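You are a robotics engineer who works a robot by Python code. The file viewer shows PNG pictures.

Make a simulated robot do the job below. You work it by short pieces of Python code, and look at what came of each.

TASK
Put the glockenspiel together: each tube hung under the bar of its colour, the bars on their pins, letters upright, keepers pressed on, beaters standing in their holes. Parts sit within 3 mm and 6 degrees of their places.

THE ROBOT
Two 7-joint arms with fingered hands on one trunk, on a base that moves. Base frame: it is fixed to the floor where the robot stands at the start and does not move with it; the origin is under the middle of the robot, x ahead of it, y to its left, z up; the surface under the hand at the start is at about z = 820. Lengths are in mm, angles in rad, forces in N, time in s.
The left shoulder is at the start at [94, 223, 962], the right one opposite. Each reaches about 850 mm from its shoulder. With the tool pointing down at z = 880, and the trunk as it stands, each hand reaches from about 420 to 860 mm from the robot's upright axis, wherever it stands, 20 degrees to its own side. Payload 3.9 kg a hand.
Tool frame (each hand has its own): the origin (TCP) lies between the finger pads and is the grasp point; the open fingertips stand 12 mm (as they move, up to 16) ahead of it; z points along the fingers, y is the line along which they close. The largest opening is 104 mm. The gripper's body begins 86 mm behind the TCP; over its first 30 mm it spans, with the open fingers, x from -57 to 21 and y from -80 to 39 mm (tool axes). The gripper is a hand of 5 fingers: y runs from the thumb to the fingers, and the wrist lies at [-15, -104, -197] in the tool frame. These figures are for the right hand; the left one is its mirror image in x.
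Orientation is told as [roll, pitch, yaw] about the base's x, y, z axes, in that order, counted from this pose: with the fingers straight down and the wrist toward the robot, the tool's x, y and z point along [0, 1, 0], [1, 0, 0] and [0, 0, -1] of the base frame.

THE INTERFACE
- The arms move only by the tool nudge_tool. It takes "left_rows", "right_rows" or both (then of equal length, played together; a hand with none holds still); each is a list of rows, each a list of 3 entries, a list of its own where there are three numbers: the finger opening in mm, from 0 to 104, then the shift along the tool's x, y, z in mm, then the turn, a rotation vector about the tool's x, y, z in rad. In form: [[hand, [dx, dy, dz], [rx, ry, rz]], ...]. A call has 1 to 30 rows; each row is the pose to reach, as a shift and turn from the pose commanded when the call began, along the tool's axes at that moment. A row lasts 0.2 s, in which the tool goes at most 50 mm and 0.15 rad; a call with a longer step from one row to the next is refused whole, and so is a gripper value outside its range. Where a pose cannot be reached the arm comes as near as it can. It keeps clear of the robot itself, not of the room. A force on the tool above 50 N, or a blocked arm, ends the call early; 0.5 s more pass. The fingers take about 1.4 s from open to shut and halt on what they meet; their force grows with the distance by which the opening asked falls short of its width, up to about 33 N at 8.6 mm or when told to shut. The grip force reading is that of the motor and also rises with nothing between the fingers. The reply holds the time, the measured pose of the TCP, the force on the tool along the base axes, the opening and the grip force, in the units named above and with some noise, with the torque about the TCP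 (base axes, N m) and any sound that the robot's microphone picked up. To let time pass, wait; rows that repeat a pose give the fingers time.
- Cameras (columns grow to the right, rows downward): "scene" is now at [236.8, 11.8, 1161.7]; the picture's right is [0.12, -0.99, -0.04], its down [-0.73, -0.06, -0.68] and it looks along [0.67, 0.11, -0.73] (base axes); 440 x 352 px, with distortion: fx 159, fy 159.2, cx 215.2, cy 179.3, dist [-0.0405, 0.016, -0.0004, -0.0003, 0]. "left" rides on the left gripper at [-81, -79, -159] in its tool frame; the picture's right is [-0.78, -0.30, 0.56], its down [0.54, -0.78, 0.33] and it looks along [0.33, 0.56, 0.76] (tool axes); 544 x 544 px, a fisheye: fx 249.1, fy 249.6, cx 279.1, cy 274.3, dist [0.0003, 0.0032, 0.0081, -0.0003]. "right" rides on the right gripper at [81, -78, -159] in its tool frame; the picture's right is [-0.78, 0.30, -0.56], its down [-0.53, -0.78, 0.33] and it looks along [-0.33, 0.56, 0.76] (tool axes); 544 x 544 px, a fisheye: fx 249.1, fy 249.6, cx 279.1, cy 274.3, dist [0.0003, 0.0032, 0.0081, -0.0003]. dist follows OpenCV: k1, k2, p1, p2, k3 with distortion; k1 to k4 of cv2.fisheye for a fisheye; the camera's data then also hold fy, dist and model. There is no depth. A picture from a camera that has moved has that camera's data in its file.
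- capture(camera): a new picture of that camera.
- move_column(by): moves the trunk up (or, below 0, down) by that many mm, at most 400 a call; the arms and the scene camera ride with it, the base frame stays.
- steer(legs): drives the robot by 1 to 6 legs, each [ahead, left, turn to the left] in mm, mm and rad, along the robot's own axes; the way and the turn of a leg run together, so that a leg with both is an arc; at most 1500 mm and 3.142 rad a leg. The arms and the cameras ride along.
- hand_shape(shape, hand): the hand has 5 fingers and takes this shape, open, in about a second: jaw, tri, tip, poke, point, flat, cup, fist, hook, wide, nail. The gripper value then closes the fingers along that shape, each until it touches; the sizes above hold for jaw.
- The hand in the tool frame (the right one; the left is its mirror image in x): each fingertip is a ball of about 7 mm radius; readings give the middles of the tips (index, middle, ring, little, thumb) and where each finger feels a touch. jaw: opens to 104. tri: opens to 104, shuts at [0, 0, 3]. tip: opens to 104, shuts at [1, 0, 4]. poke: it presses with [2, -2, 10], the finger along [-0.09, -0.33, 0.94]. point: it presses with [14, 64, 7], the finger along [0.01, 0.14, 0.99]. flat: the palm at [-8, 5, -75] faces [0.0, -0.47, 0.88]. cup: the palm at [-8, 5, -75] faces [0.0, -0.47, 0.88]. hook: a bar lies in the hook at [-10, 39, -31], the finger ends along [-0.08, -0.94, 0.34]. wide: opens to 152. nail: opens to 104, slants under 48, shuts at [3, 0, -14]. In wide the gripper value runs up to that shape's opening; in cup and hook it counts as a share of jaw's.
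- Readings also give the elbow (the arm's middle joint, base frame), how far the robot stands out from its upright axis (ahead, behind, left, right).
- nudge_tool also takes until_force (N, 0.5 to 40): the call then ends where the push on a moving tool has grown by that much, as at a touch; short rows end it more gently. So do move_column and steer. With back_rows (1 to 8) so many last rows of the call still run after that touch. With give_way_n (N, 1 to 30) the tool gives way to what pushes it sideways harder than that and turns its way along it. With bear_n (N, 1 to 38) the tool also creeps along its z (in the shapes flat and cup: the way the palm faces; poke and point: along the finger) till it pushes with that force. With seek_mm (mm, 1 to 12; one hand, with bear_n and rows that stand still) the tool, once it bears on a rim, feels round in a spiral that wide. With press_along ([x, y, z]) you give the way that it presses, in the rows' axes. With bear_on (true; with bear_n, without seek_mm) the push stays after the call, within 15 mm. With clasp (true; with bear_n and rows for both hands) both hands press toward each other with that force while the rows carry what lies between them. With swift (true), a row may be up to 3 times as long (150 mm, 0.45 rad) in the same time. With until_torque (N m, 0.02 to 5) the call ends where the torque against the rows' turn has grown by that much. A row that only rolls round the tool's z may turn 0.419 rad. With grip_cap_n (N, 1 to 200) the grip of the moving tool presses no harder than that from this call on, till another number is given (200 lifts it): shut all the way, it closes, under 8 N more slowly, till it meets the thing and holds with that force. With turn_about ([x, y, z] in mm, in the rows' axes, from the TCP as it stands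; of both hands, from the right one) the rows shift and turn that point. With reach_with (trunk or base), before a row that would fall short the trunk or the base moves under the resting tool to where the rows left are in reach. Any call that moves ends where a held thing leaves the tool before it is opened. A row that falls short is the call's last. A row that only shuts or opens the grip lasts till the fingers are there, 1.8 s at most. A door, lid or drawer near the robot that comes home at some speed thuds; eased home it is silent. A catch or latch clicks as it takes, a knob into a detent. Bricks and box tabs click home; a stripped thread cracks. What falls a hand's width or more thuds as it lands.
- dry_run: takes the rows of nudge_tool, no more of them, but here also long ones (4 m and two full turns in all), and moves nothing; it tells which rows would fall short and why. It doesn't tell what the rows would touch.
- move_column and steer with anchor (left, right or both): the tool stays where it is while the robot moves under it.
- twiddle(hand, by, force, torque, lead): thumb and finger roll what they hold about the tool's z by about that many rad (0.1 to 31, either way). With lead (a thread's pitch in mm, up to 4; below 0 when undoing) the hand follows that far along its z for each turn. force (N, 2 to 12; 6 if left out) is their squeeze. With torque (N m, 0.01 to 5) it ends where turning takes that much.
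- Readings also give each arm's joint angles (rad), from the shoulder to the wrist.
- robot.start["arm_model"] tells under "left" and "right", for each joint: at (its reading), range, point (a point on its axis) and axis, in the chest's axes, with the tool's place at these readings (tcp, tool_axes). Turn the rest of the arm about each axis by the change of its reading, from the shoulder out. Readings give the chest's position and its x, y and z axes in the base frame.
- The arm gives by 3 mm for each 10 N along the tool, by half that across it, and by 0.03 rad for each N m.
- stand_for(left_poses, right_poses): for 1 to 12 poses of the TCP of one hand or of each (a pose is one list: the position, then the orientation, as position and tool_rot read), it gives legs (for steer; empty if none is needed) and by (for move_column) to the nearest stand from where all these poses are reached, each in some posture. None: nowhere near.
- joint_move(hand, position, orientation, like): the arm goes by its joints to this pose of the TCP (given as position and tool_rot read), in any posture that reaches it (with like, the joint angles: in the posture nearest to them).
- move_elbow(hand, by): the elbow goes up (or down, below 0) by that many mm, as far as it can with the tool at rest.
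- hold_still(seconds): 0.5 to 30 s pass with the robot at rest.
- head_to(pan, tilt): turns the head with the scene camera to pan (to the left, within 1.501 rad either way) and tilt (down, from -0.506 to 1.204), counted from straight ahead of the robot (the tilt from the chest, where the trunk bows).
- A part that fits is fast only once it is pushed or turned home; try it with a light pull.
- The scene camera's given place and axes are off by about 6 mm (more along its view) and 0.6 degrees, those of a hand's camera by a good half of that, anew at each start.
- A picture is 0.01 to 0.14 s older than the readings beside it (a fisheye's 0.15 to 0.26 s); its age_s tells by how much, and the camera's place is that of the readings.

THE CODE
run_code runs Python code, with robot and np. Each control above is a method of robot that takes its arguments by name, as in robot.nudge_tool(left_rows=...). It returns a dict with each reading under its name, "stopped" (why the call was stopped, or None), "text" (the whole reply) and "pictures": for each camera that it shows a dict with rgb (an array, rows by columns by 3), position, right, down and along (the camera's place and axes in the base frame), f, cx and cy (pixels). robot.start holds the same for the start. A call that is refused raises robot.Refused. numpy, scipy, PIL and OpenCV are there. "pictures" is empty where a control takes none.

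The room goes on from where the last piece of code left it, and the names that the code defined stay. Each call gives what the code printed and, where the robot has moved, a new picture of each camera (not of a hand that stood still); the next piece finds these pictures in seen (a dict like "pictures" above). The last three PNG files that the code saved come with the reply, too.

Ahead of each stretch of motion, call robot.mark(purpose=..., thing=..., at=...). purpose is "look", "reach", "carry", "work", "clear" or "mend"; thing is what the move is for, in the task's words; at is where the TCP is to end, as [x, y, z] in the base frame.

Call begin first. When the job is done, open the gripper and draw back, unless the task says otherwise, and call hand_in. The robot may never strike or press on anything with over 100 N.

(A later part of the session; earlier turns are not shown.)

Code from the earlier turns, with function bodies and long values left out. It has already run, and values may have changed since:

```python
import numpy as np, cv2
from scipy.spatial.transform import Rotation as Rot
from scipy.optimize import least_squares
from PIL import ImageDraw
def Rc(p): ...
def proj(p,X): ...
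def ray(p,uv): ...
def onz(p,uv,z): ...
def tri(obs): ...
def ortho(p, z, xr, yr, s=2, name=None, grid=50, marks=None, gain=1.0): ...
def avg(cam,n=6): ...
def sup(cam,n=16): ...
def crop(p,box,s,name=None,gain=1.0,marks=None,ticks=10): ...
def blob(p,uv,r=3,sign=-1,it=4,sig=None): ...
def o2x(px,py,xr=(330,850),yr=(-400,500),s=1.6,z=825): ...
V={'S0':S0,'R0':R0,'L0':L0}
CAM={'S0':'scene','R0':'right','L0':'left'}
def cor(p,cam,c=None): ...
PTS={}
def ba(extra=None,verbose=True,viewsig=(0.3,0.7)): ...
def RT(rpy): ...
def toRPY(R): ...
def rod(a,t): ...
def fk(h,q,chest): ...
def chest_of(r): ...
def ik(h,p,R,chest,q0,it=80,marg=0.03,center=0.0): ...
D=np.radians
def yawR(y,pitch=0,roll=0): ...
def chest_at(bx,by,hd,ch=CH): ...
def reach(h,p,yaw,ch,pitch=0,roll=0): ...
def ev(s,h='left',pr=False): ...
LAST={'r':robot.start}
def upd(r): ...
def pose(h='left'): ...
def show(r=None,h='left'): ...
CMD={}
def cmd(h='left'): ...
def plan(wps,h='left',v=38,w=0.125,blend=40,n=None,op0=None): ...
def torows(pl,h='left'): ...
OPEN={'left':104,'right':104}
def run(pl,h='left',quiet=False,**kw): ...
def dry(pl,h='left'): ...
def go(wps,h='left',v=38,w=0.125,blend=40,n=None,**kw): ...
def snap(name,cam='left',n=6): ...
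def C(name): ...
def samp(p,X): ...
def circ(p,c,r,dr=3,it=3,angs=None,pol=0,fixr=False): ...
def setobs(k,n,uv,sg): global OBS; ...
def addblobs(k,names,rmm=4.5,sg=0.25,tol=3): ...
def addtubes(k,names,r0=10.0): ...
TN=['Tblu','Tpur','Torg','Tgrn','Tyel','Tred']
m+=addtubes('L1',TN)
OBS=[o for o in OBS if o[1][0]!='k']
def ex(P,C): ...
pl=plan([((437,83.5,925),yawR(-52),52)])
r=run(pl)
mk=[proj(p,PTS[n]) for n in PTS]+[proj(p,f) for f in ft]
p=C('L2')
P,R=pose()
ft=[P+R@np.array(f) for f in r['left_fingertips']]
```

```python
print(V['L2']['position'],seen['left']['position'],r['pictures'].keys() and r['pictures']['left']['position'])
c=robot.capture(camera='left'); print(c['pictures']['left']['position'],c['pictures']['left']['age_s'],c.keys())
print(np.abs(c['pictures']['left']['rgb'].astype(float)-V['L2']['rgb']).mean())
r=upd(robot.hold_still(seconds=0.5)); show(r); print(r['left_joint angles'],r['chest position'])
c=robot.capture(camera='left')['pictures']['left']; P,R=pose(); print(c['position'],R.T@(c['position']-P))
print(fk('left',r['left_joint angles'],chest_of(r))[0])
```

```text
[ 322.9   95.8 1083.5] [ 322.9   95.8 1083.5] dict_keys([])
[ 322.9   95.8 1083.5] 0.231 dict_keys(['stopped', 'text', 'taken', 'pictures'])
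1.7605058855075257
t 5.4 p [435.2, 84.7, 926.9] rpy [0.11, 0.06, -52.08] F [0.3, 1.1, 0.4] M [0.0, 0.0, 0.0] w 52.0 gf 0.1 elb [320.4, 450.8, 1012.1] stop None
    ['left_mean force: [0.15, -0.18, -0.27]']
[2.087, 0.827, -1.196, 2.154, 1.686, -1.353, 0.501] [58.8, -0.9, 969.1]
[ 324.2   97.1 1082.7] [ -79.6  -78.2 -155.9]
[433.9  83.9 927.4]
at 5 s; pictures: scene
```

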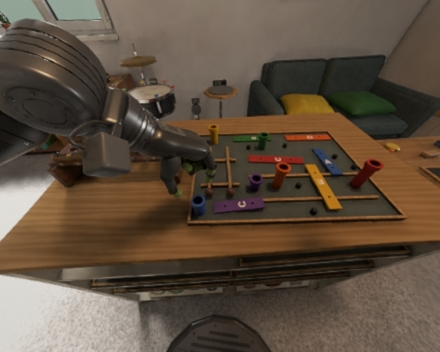

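```python
snap('L2b')
a=V['L2']['rgb'].mean(2)[100:350,220:400].astype(np.float64); b=V['L2b']['rgb'].mean(2)[100:350,220:400].astype(np.float64)
print(cv2.phaseCorrelate(a,b,cv2.createHanningWindow(a.shape[::-1],cv2.CV_64F)))
print(np.round(Rot.from_matrix(Rc(V['L2'])@Rc(V['L2b']).T).as_rotvec()*1000,2))
RCT=np.array([[-0.7749,-0.2977,0.5576],[0.5371,-0.7753,0.3325],[0.3332,0.5571,0.7606]]); u_,s_,vt_=np.linalg.svd(RCT); RCT=u_@vt_
TCT=np.array([-80.5,-78.6,-157.5])
def tie(p,rd):
    P=np.array(rd['left_position'],float);R=RT(rd['left_tool_rot'])
    p['given']=p.get('given',(p['position'],Rc(p))); p['position']=P+R@TCT; p['right'],p['down'],p['along']=RCT@R.T; p['read']=rd
tie(V['L0'],robot.start); tie(V['L1'],V['L1']['read'])
rd=dict(V['L2']['read']); rd['left_position']=[435.0,84.7,927.0]; rd['left_tool_rot']=[0.0025,0.001,-0.909]; tie(V['L2'],rd)
ba(ex,verbose=2,viewsig=(0.3,1.0))
p=C('L2'); P,R=pose(); ft=[P+R@np.array(f) for f in r['left_fingertips']]
crop(V['L2'],(250,260,330,380),10,'b.png',1.4,[proj(p,f) for f in ft])
```

```text
((-0.6706023184779042, 0.3194065197693732), 0.997624329275675)
[-1.3  1.2 -1.6]
cost 22.3 n 213
scene [ 0.3 -5.3 -8.7 -0.8  9.6  1.7] +- [1.9 2.4 2.3 4.2 3.9 3.5]
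left [-1.3  4.9  2.8 -4.1 -2.  -4.9] +- [1.7 1.5 2.3 2.8 2.8 3.2]
right [ 0.1  3.3 -1.9 -1.9  0.8  1.7] +- [2.2 2.  2.3 3.6 3.2 3.3]
L0 rms 0.09 [-0.1 -0.1  0.1  0.6 -0.6 -0.5] []
L1 rms 0.09 [ 0.3  0.2 -0.3 -0.   3.   2. ] []
L2 rms 0.12 [-0.2 -0.   0.1 -0.7 -1.5 -1.4] []
R0 rms 0.08 [ 0.   0.  -0.  -0.1  0.   0.1] []
S0 rms 0.13 [ 0.  -0.  -0.  -0.   0.1  0. ] []
red1 [638.  -74.6 836.5] [1.9 2.2 3.6]
red2 [ 640.5 -167.8  836.4] [2.2 2.6 3.6]
pur1 [450.4  24.  838.2] [1.3 1.6 3.5]
pur2 [461.  -41.1 844.3] [1.4 1.9 3.4]
yel1 [ 578.2 -219.8  845.6] [2.  2.7 3.5]
yel2 [ 495.6 -229.8  845.5] [1.9 2.6 3.4]
blu1 [ 677.1 -268.7  839.2] [2.6 3.1 3.8]
blu2 [ 606.  -277.8  844.2] [2.3 3.  3.6]
org1 [ 767.5 -210.6  836.4] [2.7 2.9 3.6]
org2 [ 778.  -298.   836.4] [3.1 3.4 3.6]
grn1 [747.2 -13.7 836.4] [2.2 2.2 3.6]
bh1 [628.3 192.  906.1] [1.8 1.6 3.6]
bh2 [569.3 184.2 905.6] [1.5 1.4 3.5]
Tyel [718.8  82.8 896. ] [2.4 1.9 3.8]
Tgrn [700.3 -83.  883.9] [2.4 2.3 3.7]
Torg [ 531.3 -109.9  903.1] [1.6 2.1 3.2]
Tpur [518.4 -49.9 871. ] [1.5 1.9 3.3]
Tblu [434.1  83.6 878.7] [1.2 1.4 3.4]
Tred [ 551.9 -320.4  911.8] [2.4 3.2 3.4]
at 5 s; pictures: b.png
```

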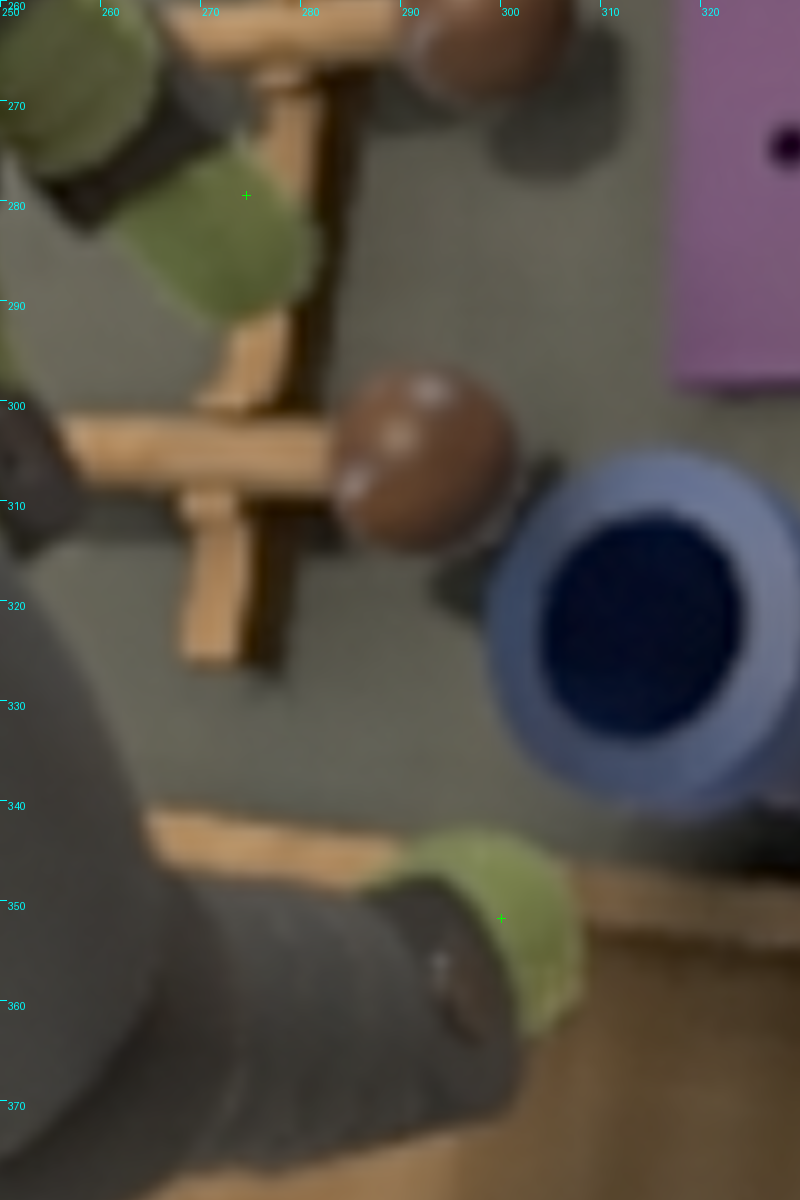

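```python
tie(V['L2b'],rd); p=C('L2b')
for o in [o for o in OBS if o[0]=='L2']:
    n=o[1]
    if n[0]=='T':
        c,rr,e=circ(p,PTS[n],10.4,pol=1); setobs('L2b',n,proj(p,c),0.3)
    else: setobs('L2b',n,blob(p,o[2]+[-.67,.32],3.2 if n[0]=='p' else 2.5,it=6),0.25)
OBS=[o for o in OBS if o[0]!='L2']
def ex(P,C_):
    fl=[n for n in ['red1','red2','org1','org2','grn1'] if n in P]
    a=[(P[n][2]-np.mean([P[m][2] for m in fl]))/0.3 for n in fl]
    q=dict(V['L2b']); q['position']=TCT; q['right'],q['down'],q['along']=RCT; q=cor(q,'left',C_['left'])
    e=(proj(q,np.array([[-0.4,33,3.8],[-1,-32.8,3.4]]))-np.array([[273.2,284.2],[298.6,353.3]]))/1.8
    return np.concatenate([a,e.ravel()])
ba(ex,verbose=2,viewsig=(0.3,1.3))
def sweep(ks,xr,yr,zs):
    out=[]
    for z in zs:
        ims=[np.array(ortho(C(k),z,xr,yr,0.7,grid=0)).astype(np.float32).mean(2) for k in ks]
        ims=[cv2.GaussianBlur(i,(0,0),1)-cv2.GaussianBlur(i,(0,0),5) for i in ims]
        out.append(np.corrcoef(ims[0].ravel(),ims[1].ravel())[0,1])
    return zs[int(np.argmax(out))],round(max(out),2)
zs=np.arange(805,845,1.)
for ks in [('L0','L2b'),('L1','L2b'),('L0','L1')]: print(ks,sweep(ks,(345,400),(-40,100),zs),sweep(ks,(330,420),(120,220),zs))
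def ring(c,r,n=40): a=np.linspace(0,2*np.pi,n); return np.array(c)+np.stack([r*np.cos(a),r*np.sin(a),0*a],1)
def overlay(p,box,s,curves,name,gain=1.4):
    im=crop(p,box,s,None,gain); d=ImageDraw.Draw(im)
    for X in curves:
        uv=(proj(p,np.array(X))-box[:2])*s
        for a in uv: d.ellipse([a[0]-1,a[1]-1,a[0]+1,a[1]+1],fill=(0,255,0))
    im.save(name); return im
cv=[]
for n in ['Tblu','Tpur','Torg','Tred']:
    c=PTS[n]; cv+=[ring(c,16),ring(c-[0,0,8],16),ring([c[0],c[1],831],12.5)]
overlay(C('L2b'),(285,295,355,350),14,cv,'a.png',1.8); overlay(C('L2b'),(250,70,330,240),8,cv,'b.png',1.6)
```

```text
cost 16.1 n 217
scene [ 2.  -4.8 -8.4 -0.8 10.4  1.8] +- [1.7 2.  2.  4.2 4.  3.5]
left [-0.5  3.3  3.2 -3.5 -0.3 -3.8] +- [0.9 1.2 1.9 2.8 2.5 3.1]
right [ 1.4  4.3 -0.9 -2.3  1.5  2.1] +- [2.  1.8 1.8 3.4 3.2 3.3]
L0 rms 0.08 [-0.1 -0.1  0.1  0.3 -0.8 -0.9] []
L1 rms 0.08 [ 0.2  0.2 -0.2 -0.5  2.2  1.6] []
L2b rms 0.07 [-0.2 -0.1  0.1 -0.2 -1.2 -0.8] []
R0 rms 0.07 [ 0.   0.  -0.  -0.2  0.1  0.1] []
S0 rms 0.12 [ 0.  -0.  -0.  -0.   0.2  0. ] []
red1 [639.1 -76.7 835.1] [1.9 1.6 2.6]
red2 [ 641.3 -170.4  835.1] [2.1 2.  2.6]
pur1 [451.   22.  836.5] [1.2 1.2 2.5]
pur2 [461.6 -43.2 843. ] [1.3 1.4 2.4]
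yel1 [ 578.9 -222.4  844.3] [2.  2.1 2.5]
yel2 [ 496.1 -232.3  844.3] [1.8 2.  2.4]
blu1 [ 677.9 -271.5  838. ] [2.6 2.5 2.8]
blu2 [ 606.6 -280.5  843.1] [2.3 2.4 2.7]
org1 [ 768.6 -213.3  835.1] [2.7 2.4 2.6]
org2 [ 779.  -301.   835.1] [3.  2.8 2.6]
grn1 [748.4 -16.  835.1] [2.1 1.7 2.6]
bh1 [629.6 190.4 904.7] [1.7 1.4 2.8]
bh2 [570.6 182.7 904.1] [1.5 1.1 2.6]
Tyel [720.   80.7 894.7] [2.3 1.5 2.9]
Tgrn [701.4 -85.4 882.7] [2.3 1.8 2.7]
Torg [ 531.8 -112.3  902.2] [1.6 1.5 2.2]
Tpur [519.1 -52.  870. ] [1.5 1.4 2.3]
Tblu [434.7  81.7 877. ] [1.1 1.  2.4]
Tred [ 552.3 -323.   910.9] [2.3 2.6 2.6]
('L0', 'L2b') (np.float64(817.0), np.float64(0.6)) (np.float64(820.0), np.float64(0.84))
('L1', 'L2b') (np.float64(806.0), np.float64(0.96)) (np.float64(810.0), np.float64(0.82))
('L0', 'L1') (np.float64(839.0), np.float64(0.83)) (np.float64(830.0), np.float64(0.96))
at 5 s; pictures: a.png, b.png
```

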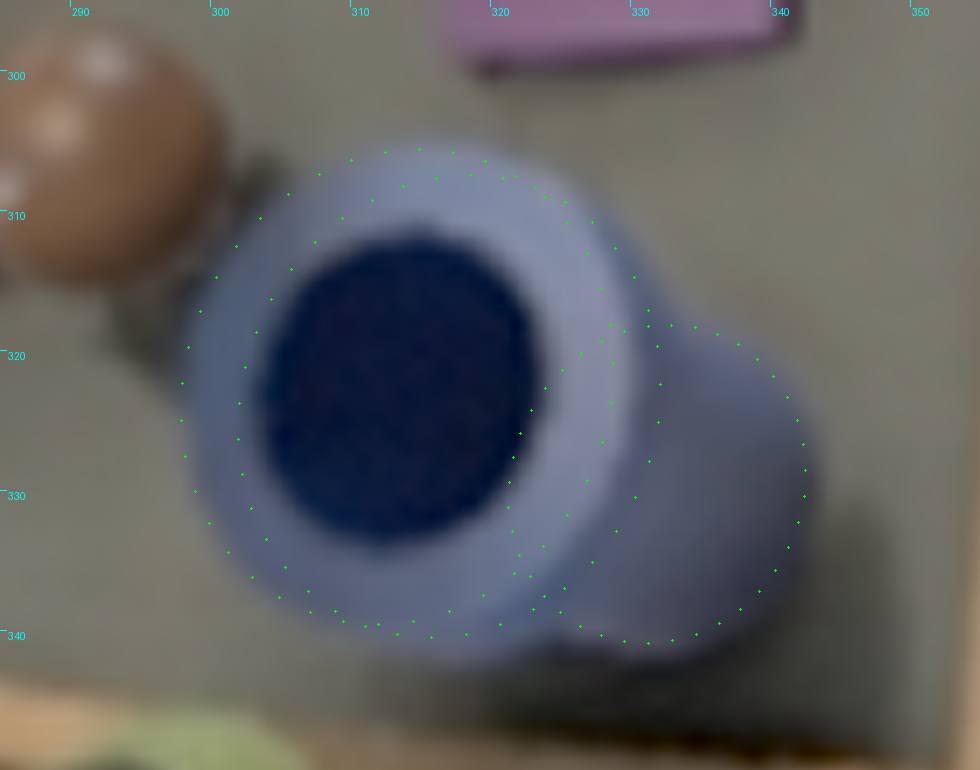

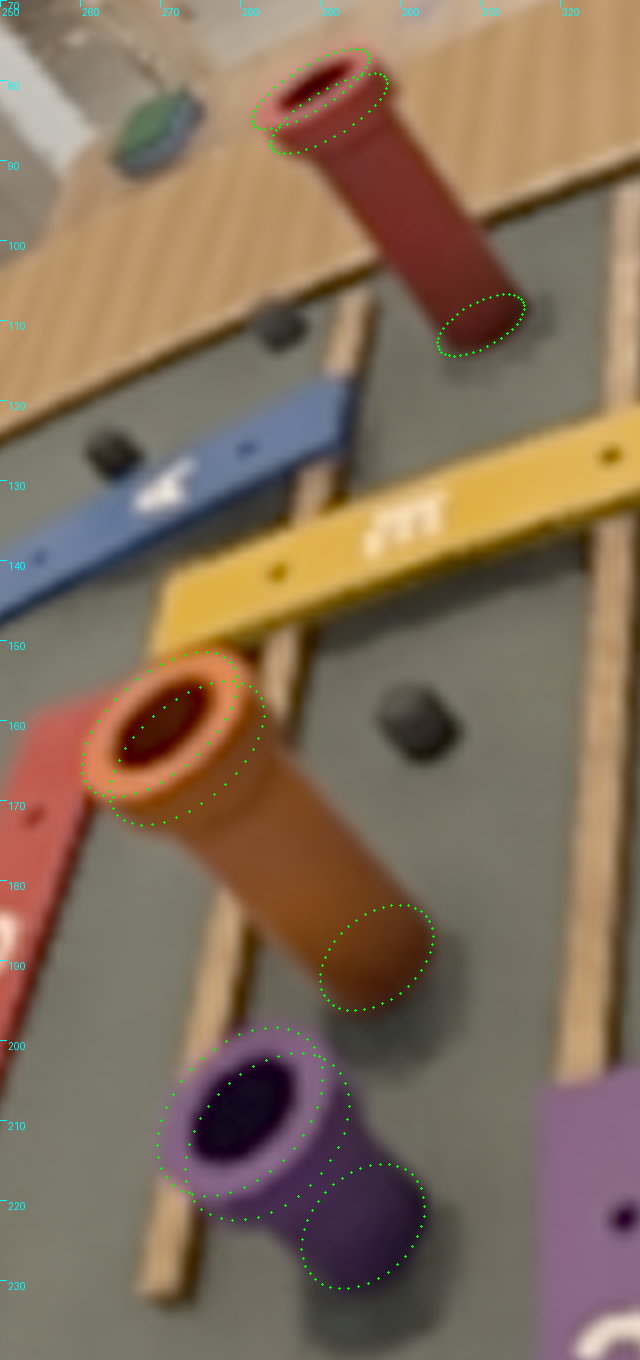

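```python
def cmd(h='left'): return pose(h)
def grip(o,cap=None,h='left',**kw):
    if cap: kw['grip_cap_n']=cap
    r=upd(robot.nudge_tool(**{h+'_rows':[[o,[0,0,0],[0,0,0]]]},**kw)); OPEN[h]=o; show(r,h); return r
def snap(name,cam='left',n=5):
    ps=[robot.capture(camera=cam)['pictures'][cam] for i in range(n)]
    p=dict(ps[-1]); p['rgb']=np.mean([q['rgb'].astype(np.float32) for q in ps],0); p['read']=LAST['r']
    if cam=='left': tie(p,LAST['r'])
    V[name]=p;CAM[name]=cam; return C(name)
Rg=yawR(-52)
tp=PTS['Tblu']+[0,0,-1]-Rg@np.array([-0.7,0,0])
go([(tp,Rg,43)],v=22)
r=grip(0,8); print(r['left_fingertips'])
p=snap('g'); crop(p,(230,260,350,380),8,'a.png',1.5)
```

```text
t 6.7 p [436.7, 79.4, 874.5] rpy [-0.11, -0.23, -51.97] F [0.5, -0.5, 0.0] M [0.04, 0.0, -0.01] w 41.9 gf 0.0 elb [319.9, 459.5, 988.2] stop None
    ["left joints allow a turn about the tool's z of: [3.491, -3.142]"]
t 8.3 p [436.6, 79.1, 874.7] rpy [-0.11, -0.23, -51.97] F [-0.4, -0.4, 0.1] M [-0.02, -0.01, 0.0] w 26.1 gf 8.0 elb [322.0, 461.3, 990.8] stop None
    ['left_mean force: [-0.02, 0.19, 0.04]', 'left_touch: [[0.7, 14.8, 3.9], -, -, -, [-1.4, -17.4, 2.6]]', "left joints allow a turn about the tool's z of: [3.491, -3.142]"]
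[[0.3, 19.2, 4.0], [7.6, -3.7, -52.6], [25.3, -7.1, -60.9], [35.8, -9.0, -67.2], [0.8, -23.3, 3.1]]
at 8 s; pictures: scene, left, a.png
```

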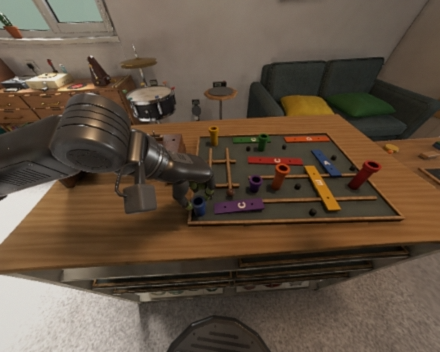

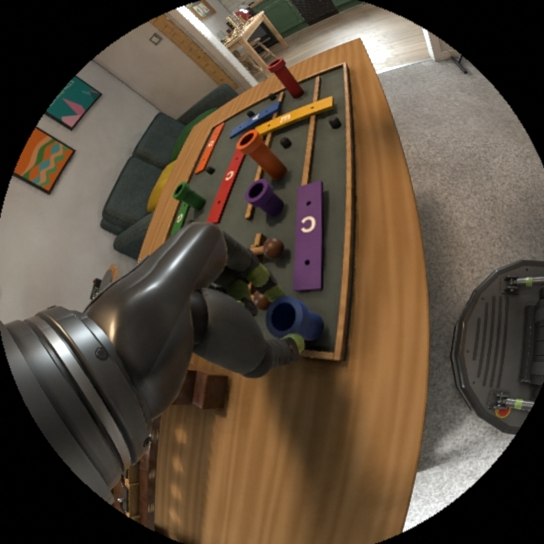

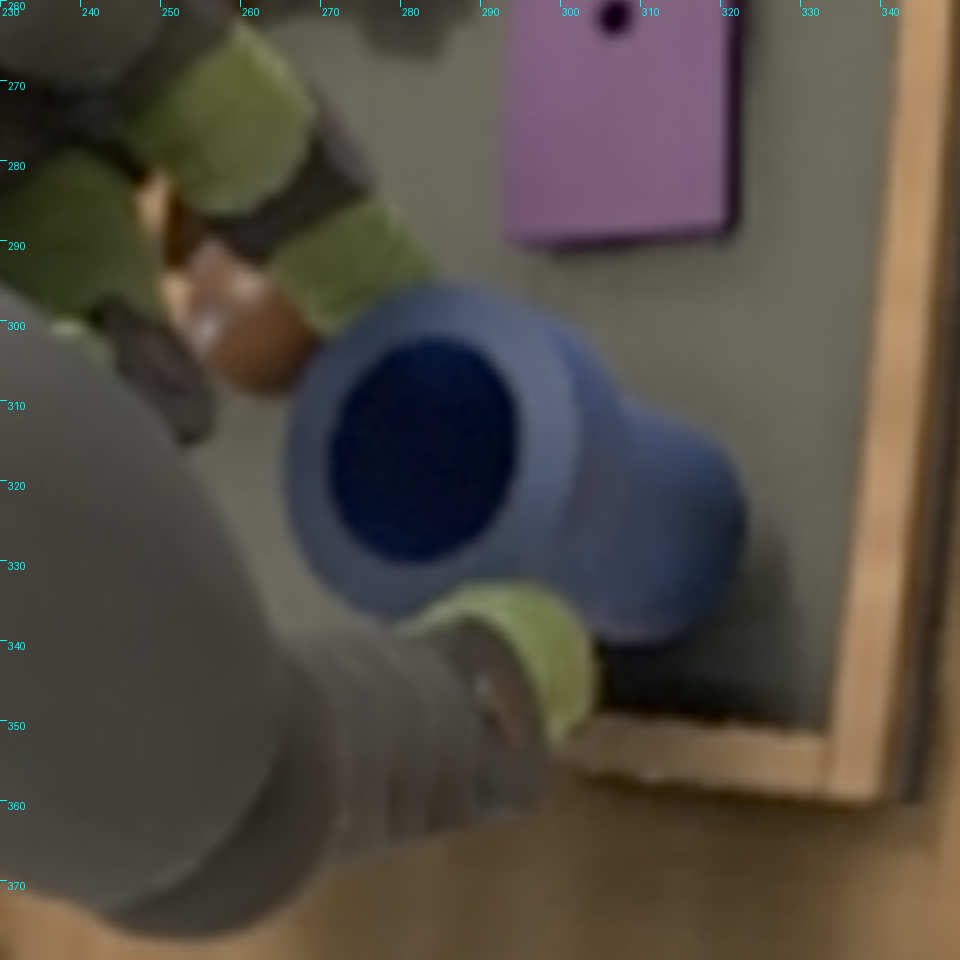

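```python
zf=904.3
ortho(C('L0'),zf,(490,690),(140,540),3.5,'a.png',gain=1.6,grid=20);ortho(C('L1'),zf,(490,690),(140,540),3.5,'b.png',gain=1.6,grid=20);ortho(C('L2b'),zf,(490,690),(140,540),3.5,'c.png',gain=1.6,grid=20)
p=C('g'); print(circ(p,[436,81,877],10.5,pol=1))
```

```text
(array([434.4,  80.2, 877. ]), np.float64(10.871952862611991), np.float64(0.09632473074689862))
at 8 s; pictures: a.png, b.png, c.png
```

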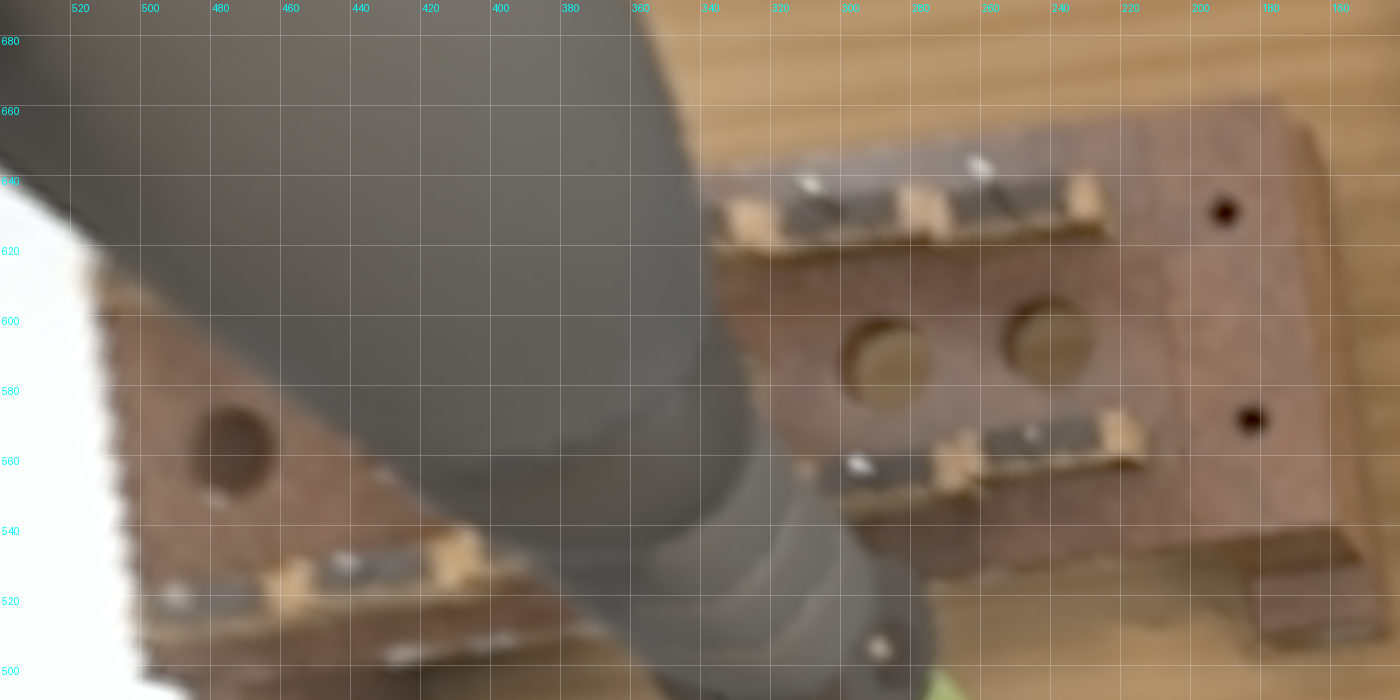

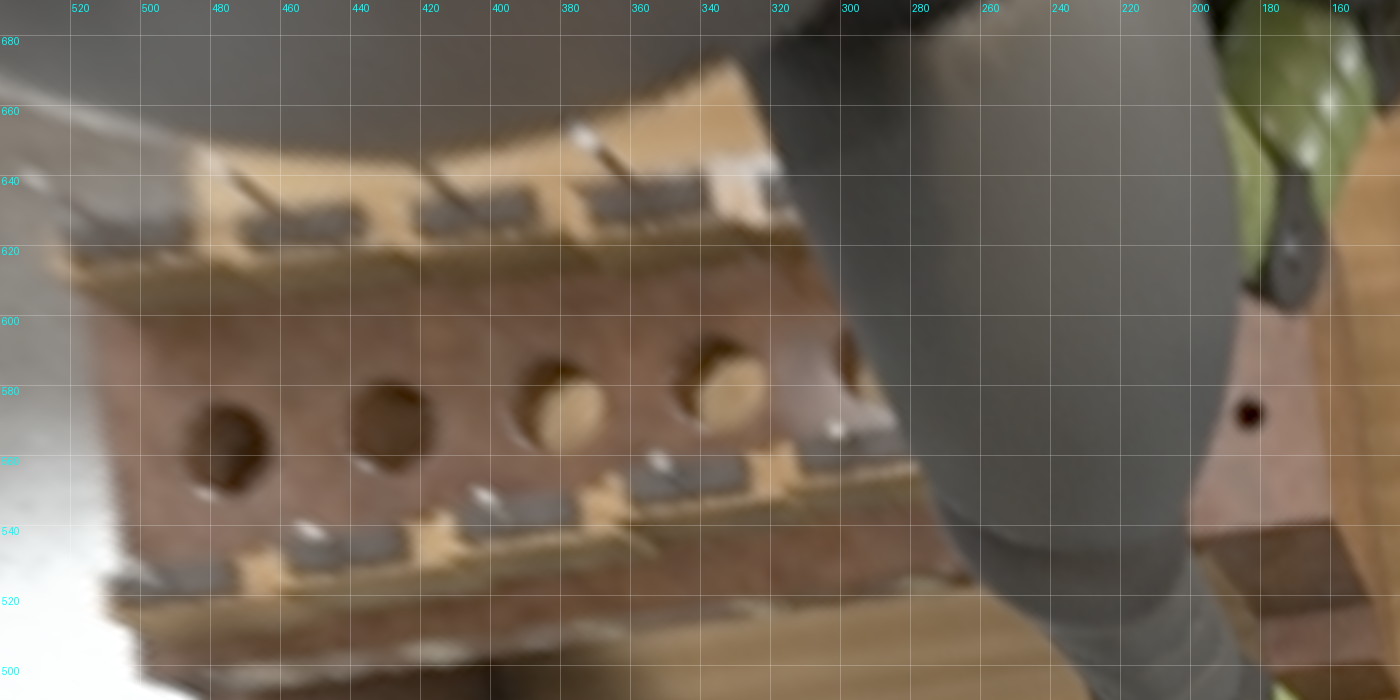

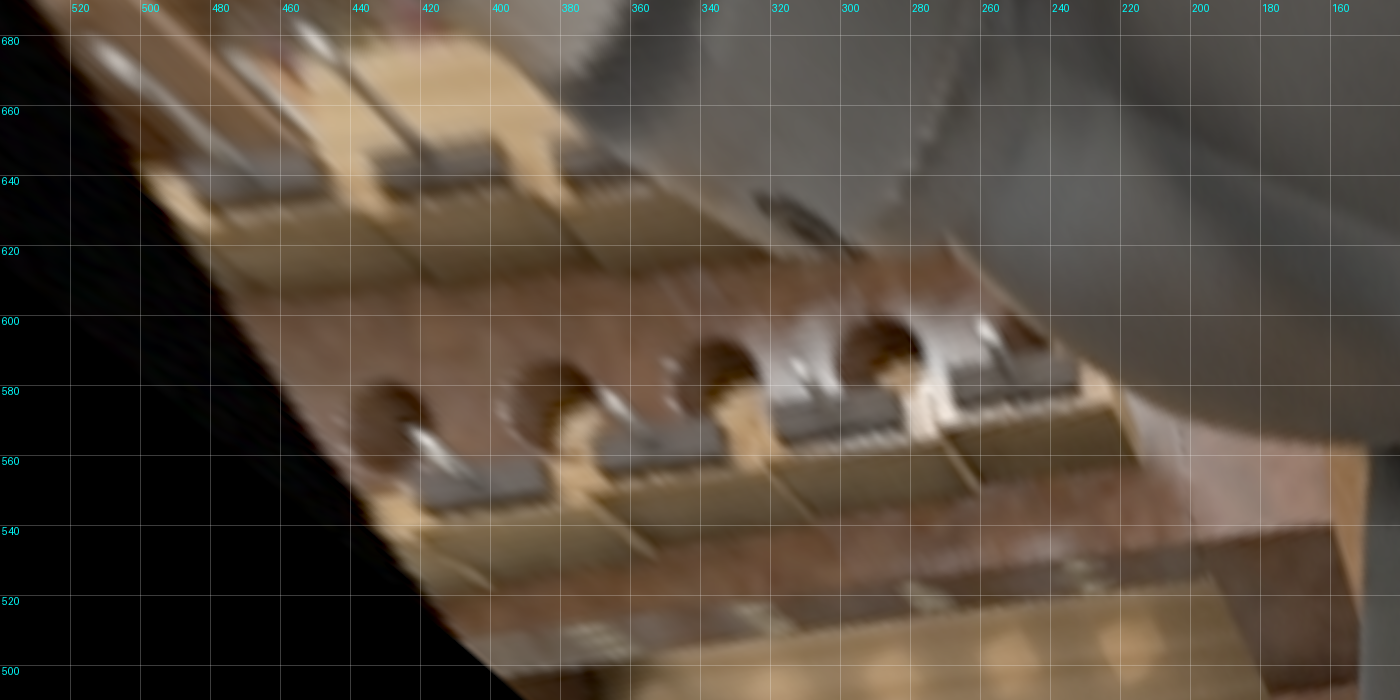

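```python
H=np.array([[561.5,474.5,zf],[568,428,zf],[574,381,zf],[580.3,334,zf],[586,287.5,zf],[592.5,240.5,zf]])
# commanded pose so far: first target plus the relative move made after it
CMD['left']=(np.array([437,83.5,925])+(tp-np.array([435.2,84.7,926.9])),yawR(-52))
def cmd(h='left'): return CMD[h] if h in CMD else pose(h)
P,R=pose(); top_t=R.T@(np.array([434.4,80.2,877])-P); print(top_t)
tgt=H[4]+[0,0,47+12]-Rg@top_t
robot.mark(purpose='carry',thing='blue tube',at=(H[4]+[0,0,9]).round().tolist())
c0=cmd()[0]
pl=plan([(c0+[0,0,60],Rg,0),((520,200,1008),Rg,0),((tgt[0],tgt[1],1008),Rg,0),(tgt,Rg,0)]); dry(pl)
r=run(pl); print(tgt)
p=snap('h1'); crop(p,(150,200,420,500),4.5,'a.png',1.5,[proj(p,h) for h in H])
```

```text
[-1.1 -2.2 -2.3]
dry: every row is in reach
left fingertips at the last pose, as now bent (base frame): [[598.0, 272.0, 957.0], [590.0, 296.0, 1014.0], [602.0, 308.0, 1022.0], [610.0, 316.0, 1028.0], [572.0, 305.0, 958.0]]
t 11.3 p [587.1, 288.4, 961.3] rpy [-0.11, -0.23, -51.97] F [-0.6, 0.4, 0.0] M [-0.01, 0.01, 0.03] w 26.5 gf 7.8 elb [293.1, 478.3, 998.6] stop None
    ['left_touch: [[0.0, 15.1, 4.4], -, -, -, [-0.1, -16.5, 2.8]]', "left joints allow a turn about the tool's z of: [1.047, -2.967]"]
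[588.2 286.4 961. ]
at 11 s; pictures: scene, left, a.png
```

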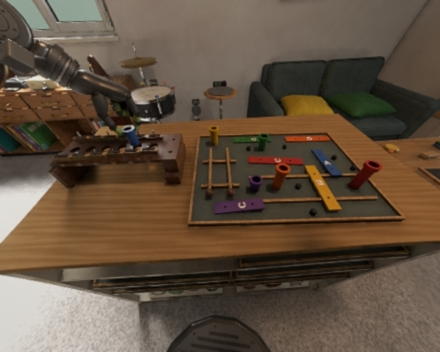

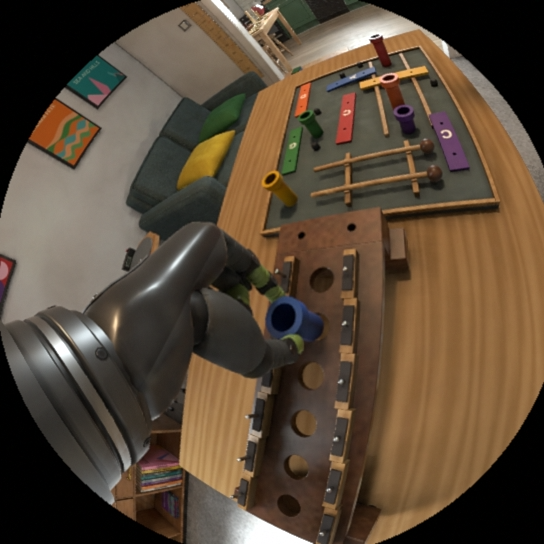

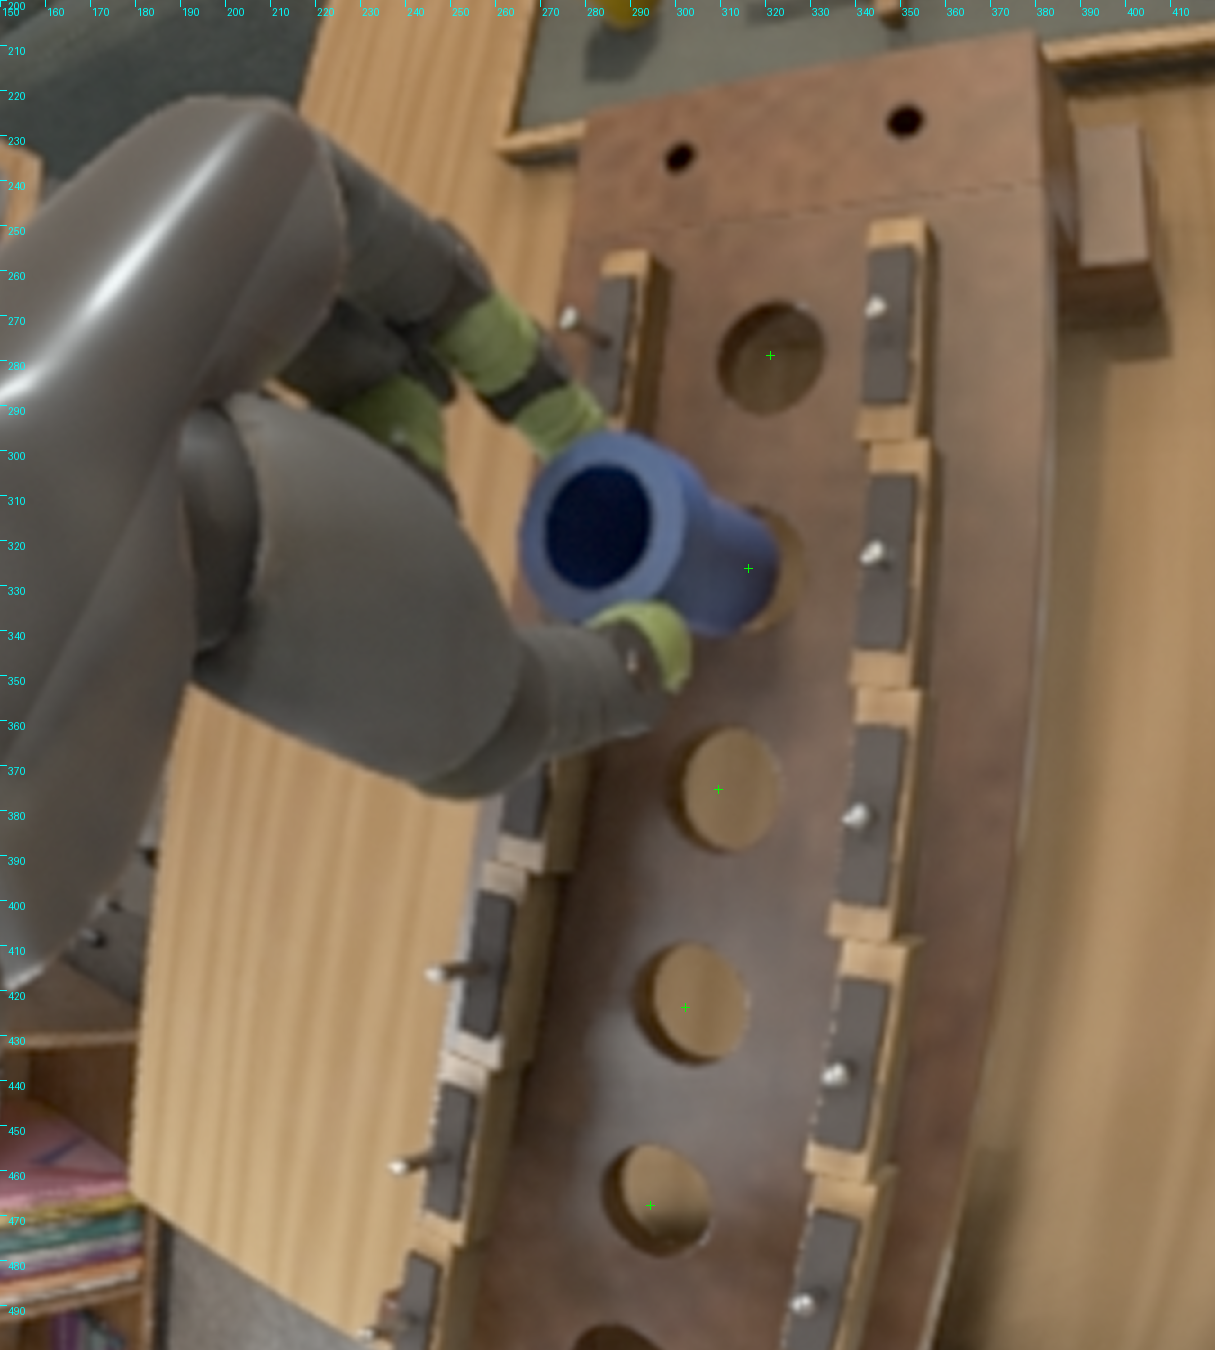

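```python
addblobs('h1',['bh1','bh2','pur1','pur2','red1','red2','grn1'],tol=3); addtubes('h1',['Tyel','Tpur','Torg','Tgrn'],10.5)
addblobs('g',['pur1','pur2','yel1','yel2'],tol=3); addtubes('g',['Tpur','Torg'],10.5)
def addholes(k,ids,angs=None):
    p=C(k)
    for i in ids:
        c,rr,e=circ(p,H[i],13.2,dr=1.6,angs=angs); print(k,i,c,round(rr,2),round(e,2)); setobs(k,'H%d'%i,proj(p,c),0.4)
addholes('h1',[0,1,2,3,5]); addholes('L1',[0,1]); addholes('L0',[0,5]); 
ex0=ex
def ex(P,C_):
    fl=[n for n in ['bh1','bh2']+['H%d'%i for i in range(6)] if n in P]
    return np.concatenate([ex0(P,C_),[(P[n][2]-np.mean([P[m][2] for m in fl]))/0.3 for n in fl]])
ba(ex,verbose=2,viewsig=(0.4,1.5))
zf=np.mean([PTS['bh1'][2],PTS['bh2'][2]]); H[:,2]=zf
p=C('h1'); ortho(p,zf,(500,680),(150,520),4,'a.png',gain=1.6,grid=20,marks=H)
```

```text
h1 Tyel [719.9  82.6 894.7] 10.81 0.44
h1 Tpur [519.7 -49.5 870. ] 10.1 0.31
h1 Torg [ 532.3 -108.7  902.2] 9.85 0.36
h1 Tgrn [702.2 -85.3 882.7] 10.08 0.28
g Tpur [517.8 -51.8 870. ] 10.38 0.36
g Torg [ 529.4 -110.3  902.2] 10.31 0.24
h1 0 [561.1 473.1 904.3] 13.21 0.15
h1 1 [567.6 426.7 904.3] 13.21 0.18
h1 2 [573.7 380.3 904.3] 13.4 0.22
h1 3 [579.9 333.6 904.3] 13.37 0.26
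h1 5 [592.7 241.  904.3] 13.22 0.16
L1 0 [561.9 475.5 904.3] 12.81 0.29
L1 1 [568.4 428.3 904.3] 12.92 0.42
L0 0 [560.8 473.9 904.3] 12.59 0.28
L0 5 [592.7 240.5 904.3] 13.09 0.41
cost 22.4 n 282
scene [ 2.3 -4.6 -8.6 -1.2 12.   0.6] +- [1.7 1.9 1.9 3.9 3.5 2.7]
left [-0.6  3.5  3.2 -1.7  1.2 -5.5] +- [0.9 1.1 1.7 2.2 1.9 2.1]
right [ 2.2  4.3 -1.6 -3.   3.2  0.6] +- [1.9 1.6 1.7 3.  3.  2.5]
L0 rms 0.09 [-0.1 -0.   0.1 -0.4 -0.7 -1.3] []
L1 rms 0.09 [ 0.4  0.2 -0.  -0.5  1.8  1.6] []
L2b rms 0.14 [-0.2 -0.3  0.6 -0.4 -1.  -0.8] []
R0 rms 0.07 [ 0.   0.1 -0.  -0.3  0.3  0.1] []
S0 rms 0.13 [ 0.  -0.  -0.  -0.   0.3  0. ] []
g rms 0.13 [-0.   0.3 -0.4  0.8 -0.3 -0.2] []
h1 rms 0.07 [-0.2  0.  -0.1  0.2  0.4  0.3] []
red1 [640.1 -78.  834.3] [1.2 1.  2. ]
red2 [ 642.4 -172.1  834.3] [1.4 1.2 2. ]
pur1 [451.2  20.9 836. ] [1.  0.8 1.9]
pur2 [462.  -44.5 842.3] [1.  0.9 1.9]
yel1 [ 579.9 -224.4  843.4] [1.4 1.3 2.1]
yel2 [ 496.9 -234.4  843.3] [1.3 1.3 2. ]
blu1 [ 679.1 -273.6  837.4] [1.8 1.6 2.4]
blu2 [ 607.6 -282.7  842.5] [1.6 1.6 2.3]
org1 [ 770.3 -215.3  834.3] [1.7 1.4 2. ]
org2 [ 780.9 -303.4  834.3] [1.9 1.6 2. ]
grn1 [749.3 -17.2 834.3] [1.3 1.  2. ]
bh1 [630.1 189.8 903.6] [1.  0.8 1.8]
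bh2 [570.6 181.9 903.6] [0.9 0.8 1.8]
Tyel [721.6  80.2 893.2] [1.2 1.  2. ]
Tgrn [702.1 -86.5 882.8] [1.4 1.1 2. ]
Torg [ 532.6 -113.7  901.1] [1.1 1.  1.9]
Tpur [519.7 -53.3 868.8] [1.1 0.9 1.9]
Tblu [435.   81.  876.1] [1.  0.8 2. ]
Tred [ 553.1 -325.2  910.7] [1.7 1.9 2.3]
H0 [561.1 473.1 903.6] [1.2 1.3 1.9]
H1 [567.6 426.6 903.6] [1.1 1.1 1.9]
H5 [593.1 240.3 903.6] [1.  0.9 1.9]
at 11 s; pictures: a.png
```

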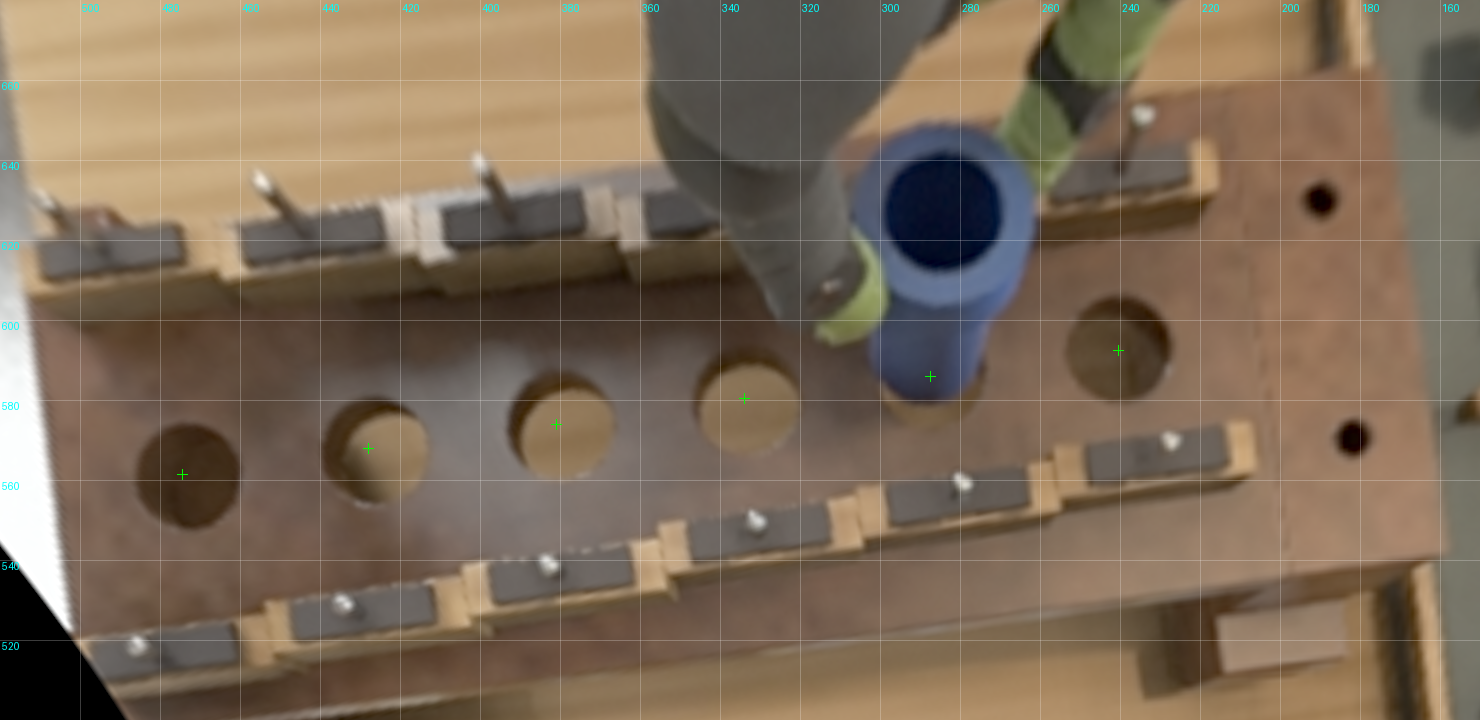

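```python
H=np.array([PTS['H0']+(PTS['H5']-PTS['H0'])*i/5 for i in range(6)]); print(H)
ZT=829.5
def fit_tube(k,top_dz,L,hole,name='a.png'):
    p=C(k); rd=V[k]['read']; P=np.array(rd['left_position']); R=RT(rd['left_tool_rot'])
    c0=P+R@np.array([0,-1.5,0])+[0,0,top_dz]
    ct,r1,e1=circ(p,c0,10.7,dr=3.5,pol=1)
    a0=np.degrees(np.arctan2(*(p['position']-ct)[[1,0]]))
    cb,r2,e2=circ(p,ct-[0,0,L],12.6,dr=3,angs=a0+np.arange(-85,86,5))
    print('top',ct,round(r1,2),round(e1,2),'bot',cb,round(r2,2),round(e2,2),'hole',hole,'d',hole-cb)
    uv=proj(p,(ct+cb)/2); b=(int(uv[0])-50,int(uv[1])-40,int(uv[0])+50,int(uv[1])+40)
    overlay(p,b,10,[ring(ct,r1),ring(ct,16.4),ring(cb,r2),ring(hole,13.2)],name,1.6)
    return ct,cb
ct,cb=fit_tube('h1',1.4,46.6,H[4])
```

```text
[[561.1 473.1 903.6]
 [567.5 426.6 903.6]
 [573.9 380.  903.6]
 [580.3 333.4 903.6]
 [586.7 286.9 903.6]
 [593.1 240.3 903.6]]
top [585.2 289.8 962.7] 10.85 0.12 bot [586.  289.6 916.1] 13.14 0.15 hole [586.7 286.9 903.6] d [  0.7  -2.7 -12.5]
at 11 s; pictures: a.png
```

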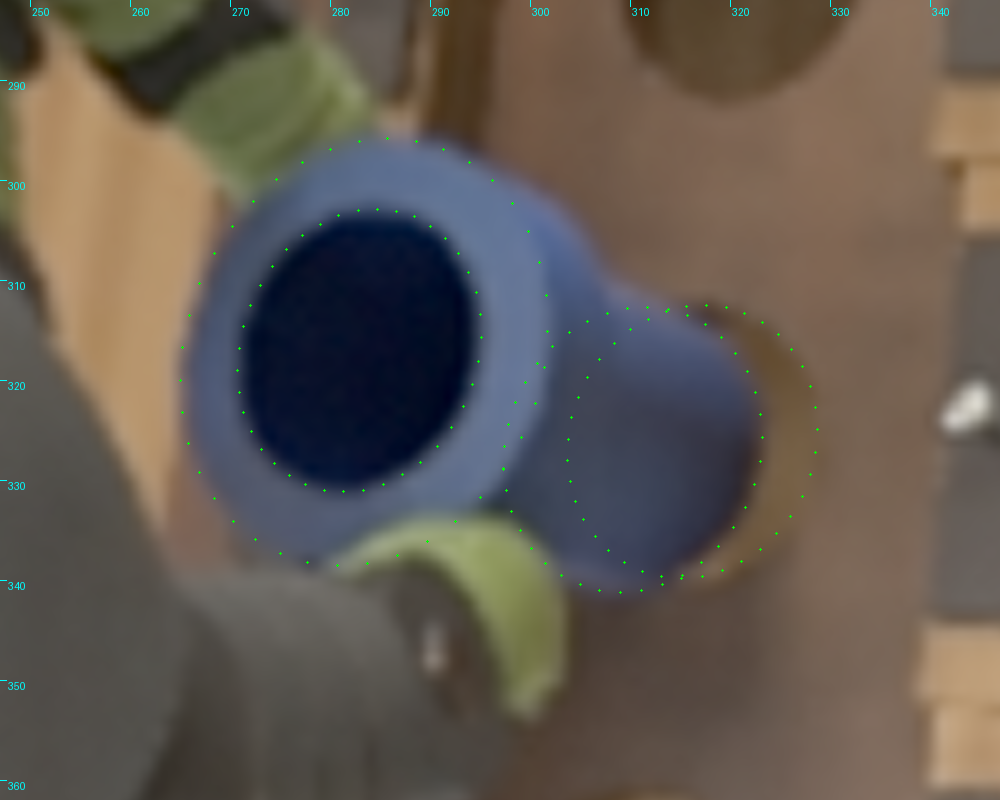

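```python
def rel(d,h='left',R=None,o=None,n=None,v=20,**kw):
    c,Rc_=cmd(h); return go([(c+np.array(d,float),Rc_ if R is None else R,o)],h,v=v,n=n,**kw)
P0_=pose()[0]; want=P0_+[1.0,-2.7,0]
r=rel([1.0,-2.7,-9.5],n=3); print('want',want,'cmd',cmd()[0])
snap('h2'); ct,cb=fit_tube('h2',1.4,46.6,H[4])
```

```text
t 12.9 p [588.2, 285.3, 952.9] rpy [-0.11, -0.23, -51.97] F [-0.6, 0.0, -1.0] M [0.02, 0.02, 0.02] w 26.5 gf 7.9 elb [294.8, 482.9, 996.8] stop None
    ['left_touch: [[-0.1, 15.1, 3.8], -, -, -, [0.3, -17.0, 2.4]]', "left joints allow a turn about the tool's z of: [1.047, -3.142]"]
want [588.1 285.7 961.3] cmd [589.2 283.7 951.5]
top [586.3 286.7 954.3] 10.84 0.08 bot [587.4 286.6 907.7] 13.36 0.22 hole [586.7 286.9 903.6] d [-0.8  0.3 -4.1]
at 13 s; pictures: scene, left, a.png
```

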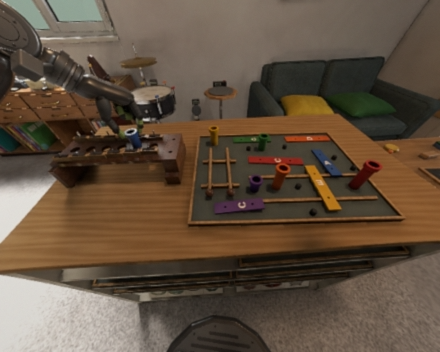

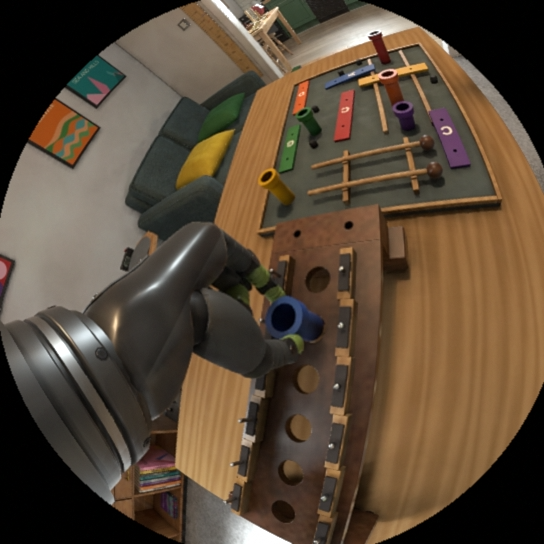

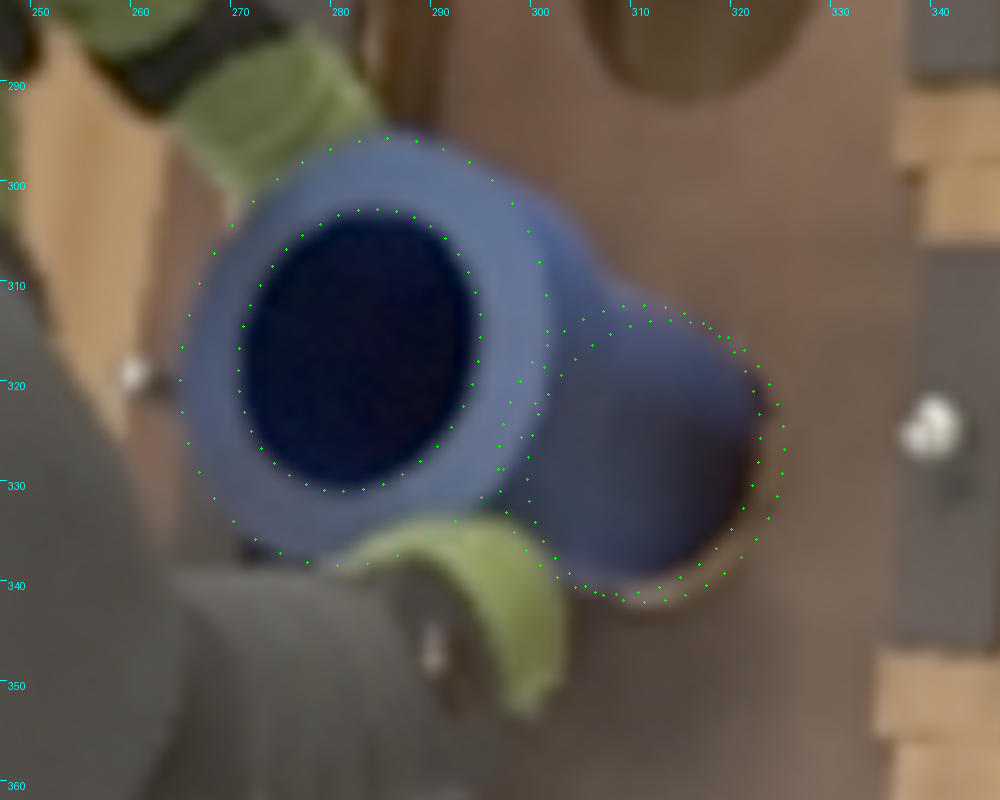

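```python
r=rel([-0.3,0.2,-39.5],v=5,until_force=4)
p=snap('h3'); crop(p,(220,250,360,390),7,'a.png',1.5)
```

```text
t 14.2 p [587.4, 285.1, 946.8] rpy [-0.11, -0.23, -51.97] F [-0.9, 0.3, 0.1] M [0.03, 0.01, 0.01] w 26.8 gf 8.6 elb [293.9, 482.5, 992.4] stop stopped in row 4 (left hand): the force on the tool changed by as much as was asked; the commanded pose now lies on the row's line, as far along as the tool got
    ['left_touch: [[0.7, 14.7, 3.9], -, -, -, [-1.4, -17.2, 3.0]]', "left joints allow a turn about the tool's z of: [1.047, -3.142]", "stopped in row 4 (left hand): the force on the tool changed by as much as was asked; the commanded pose now lies on the row's line, as far along as the tool got"]
at 14 s; pictures: scene, left, a.png
```

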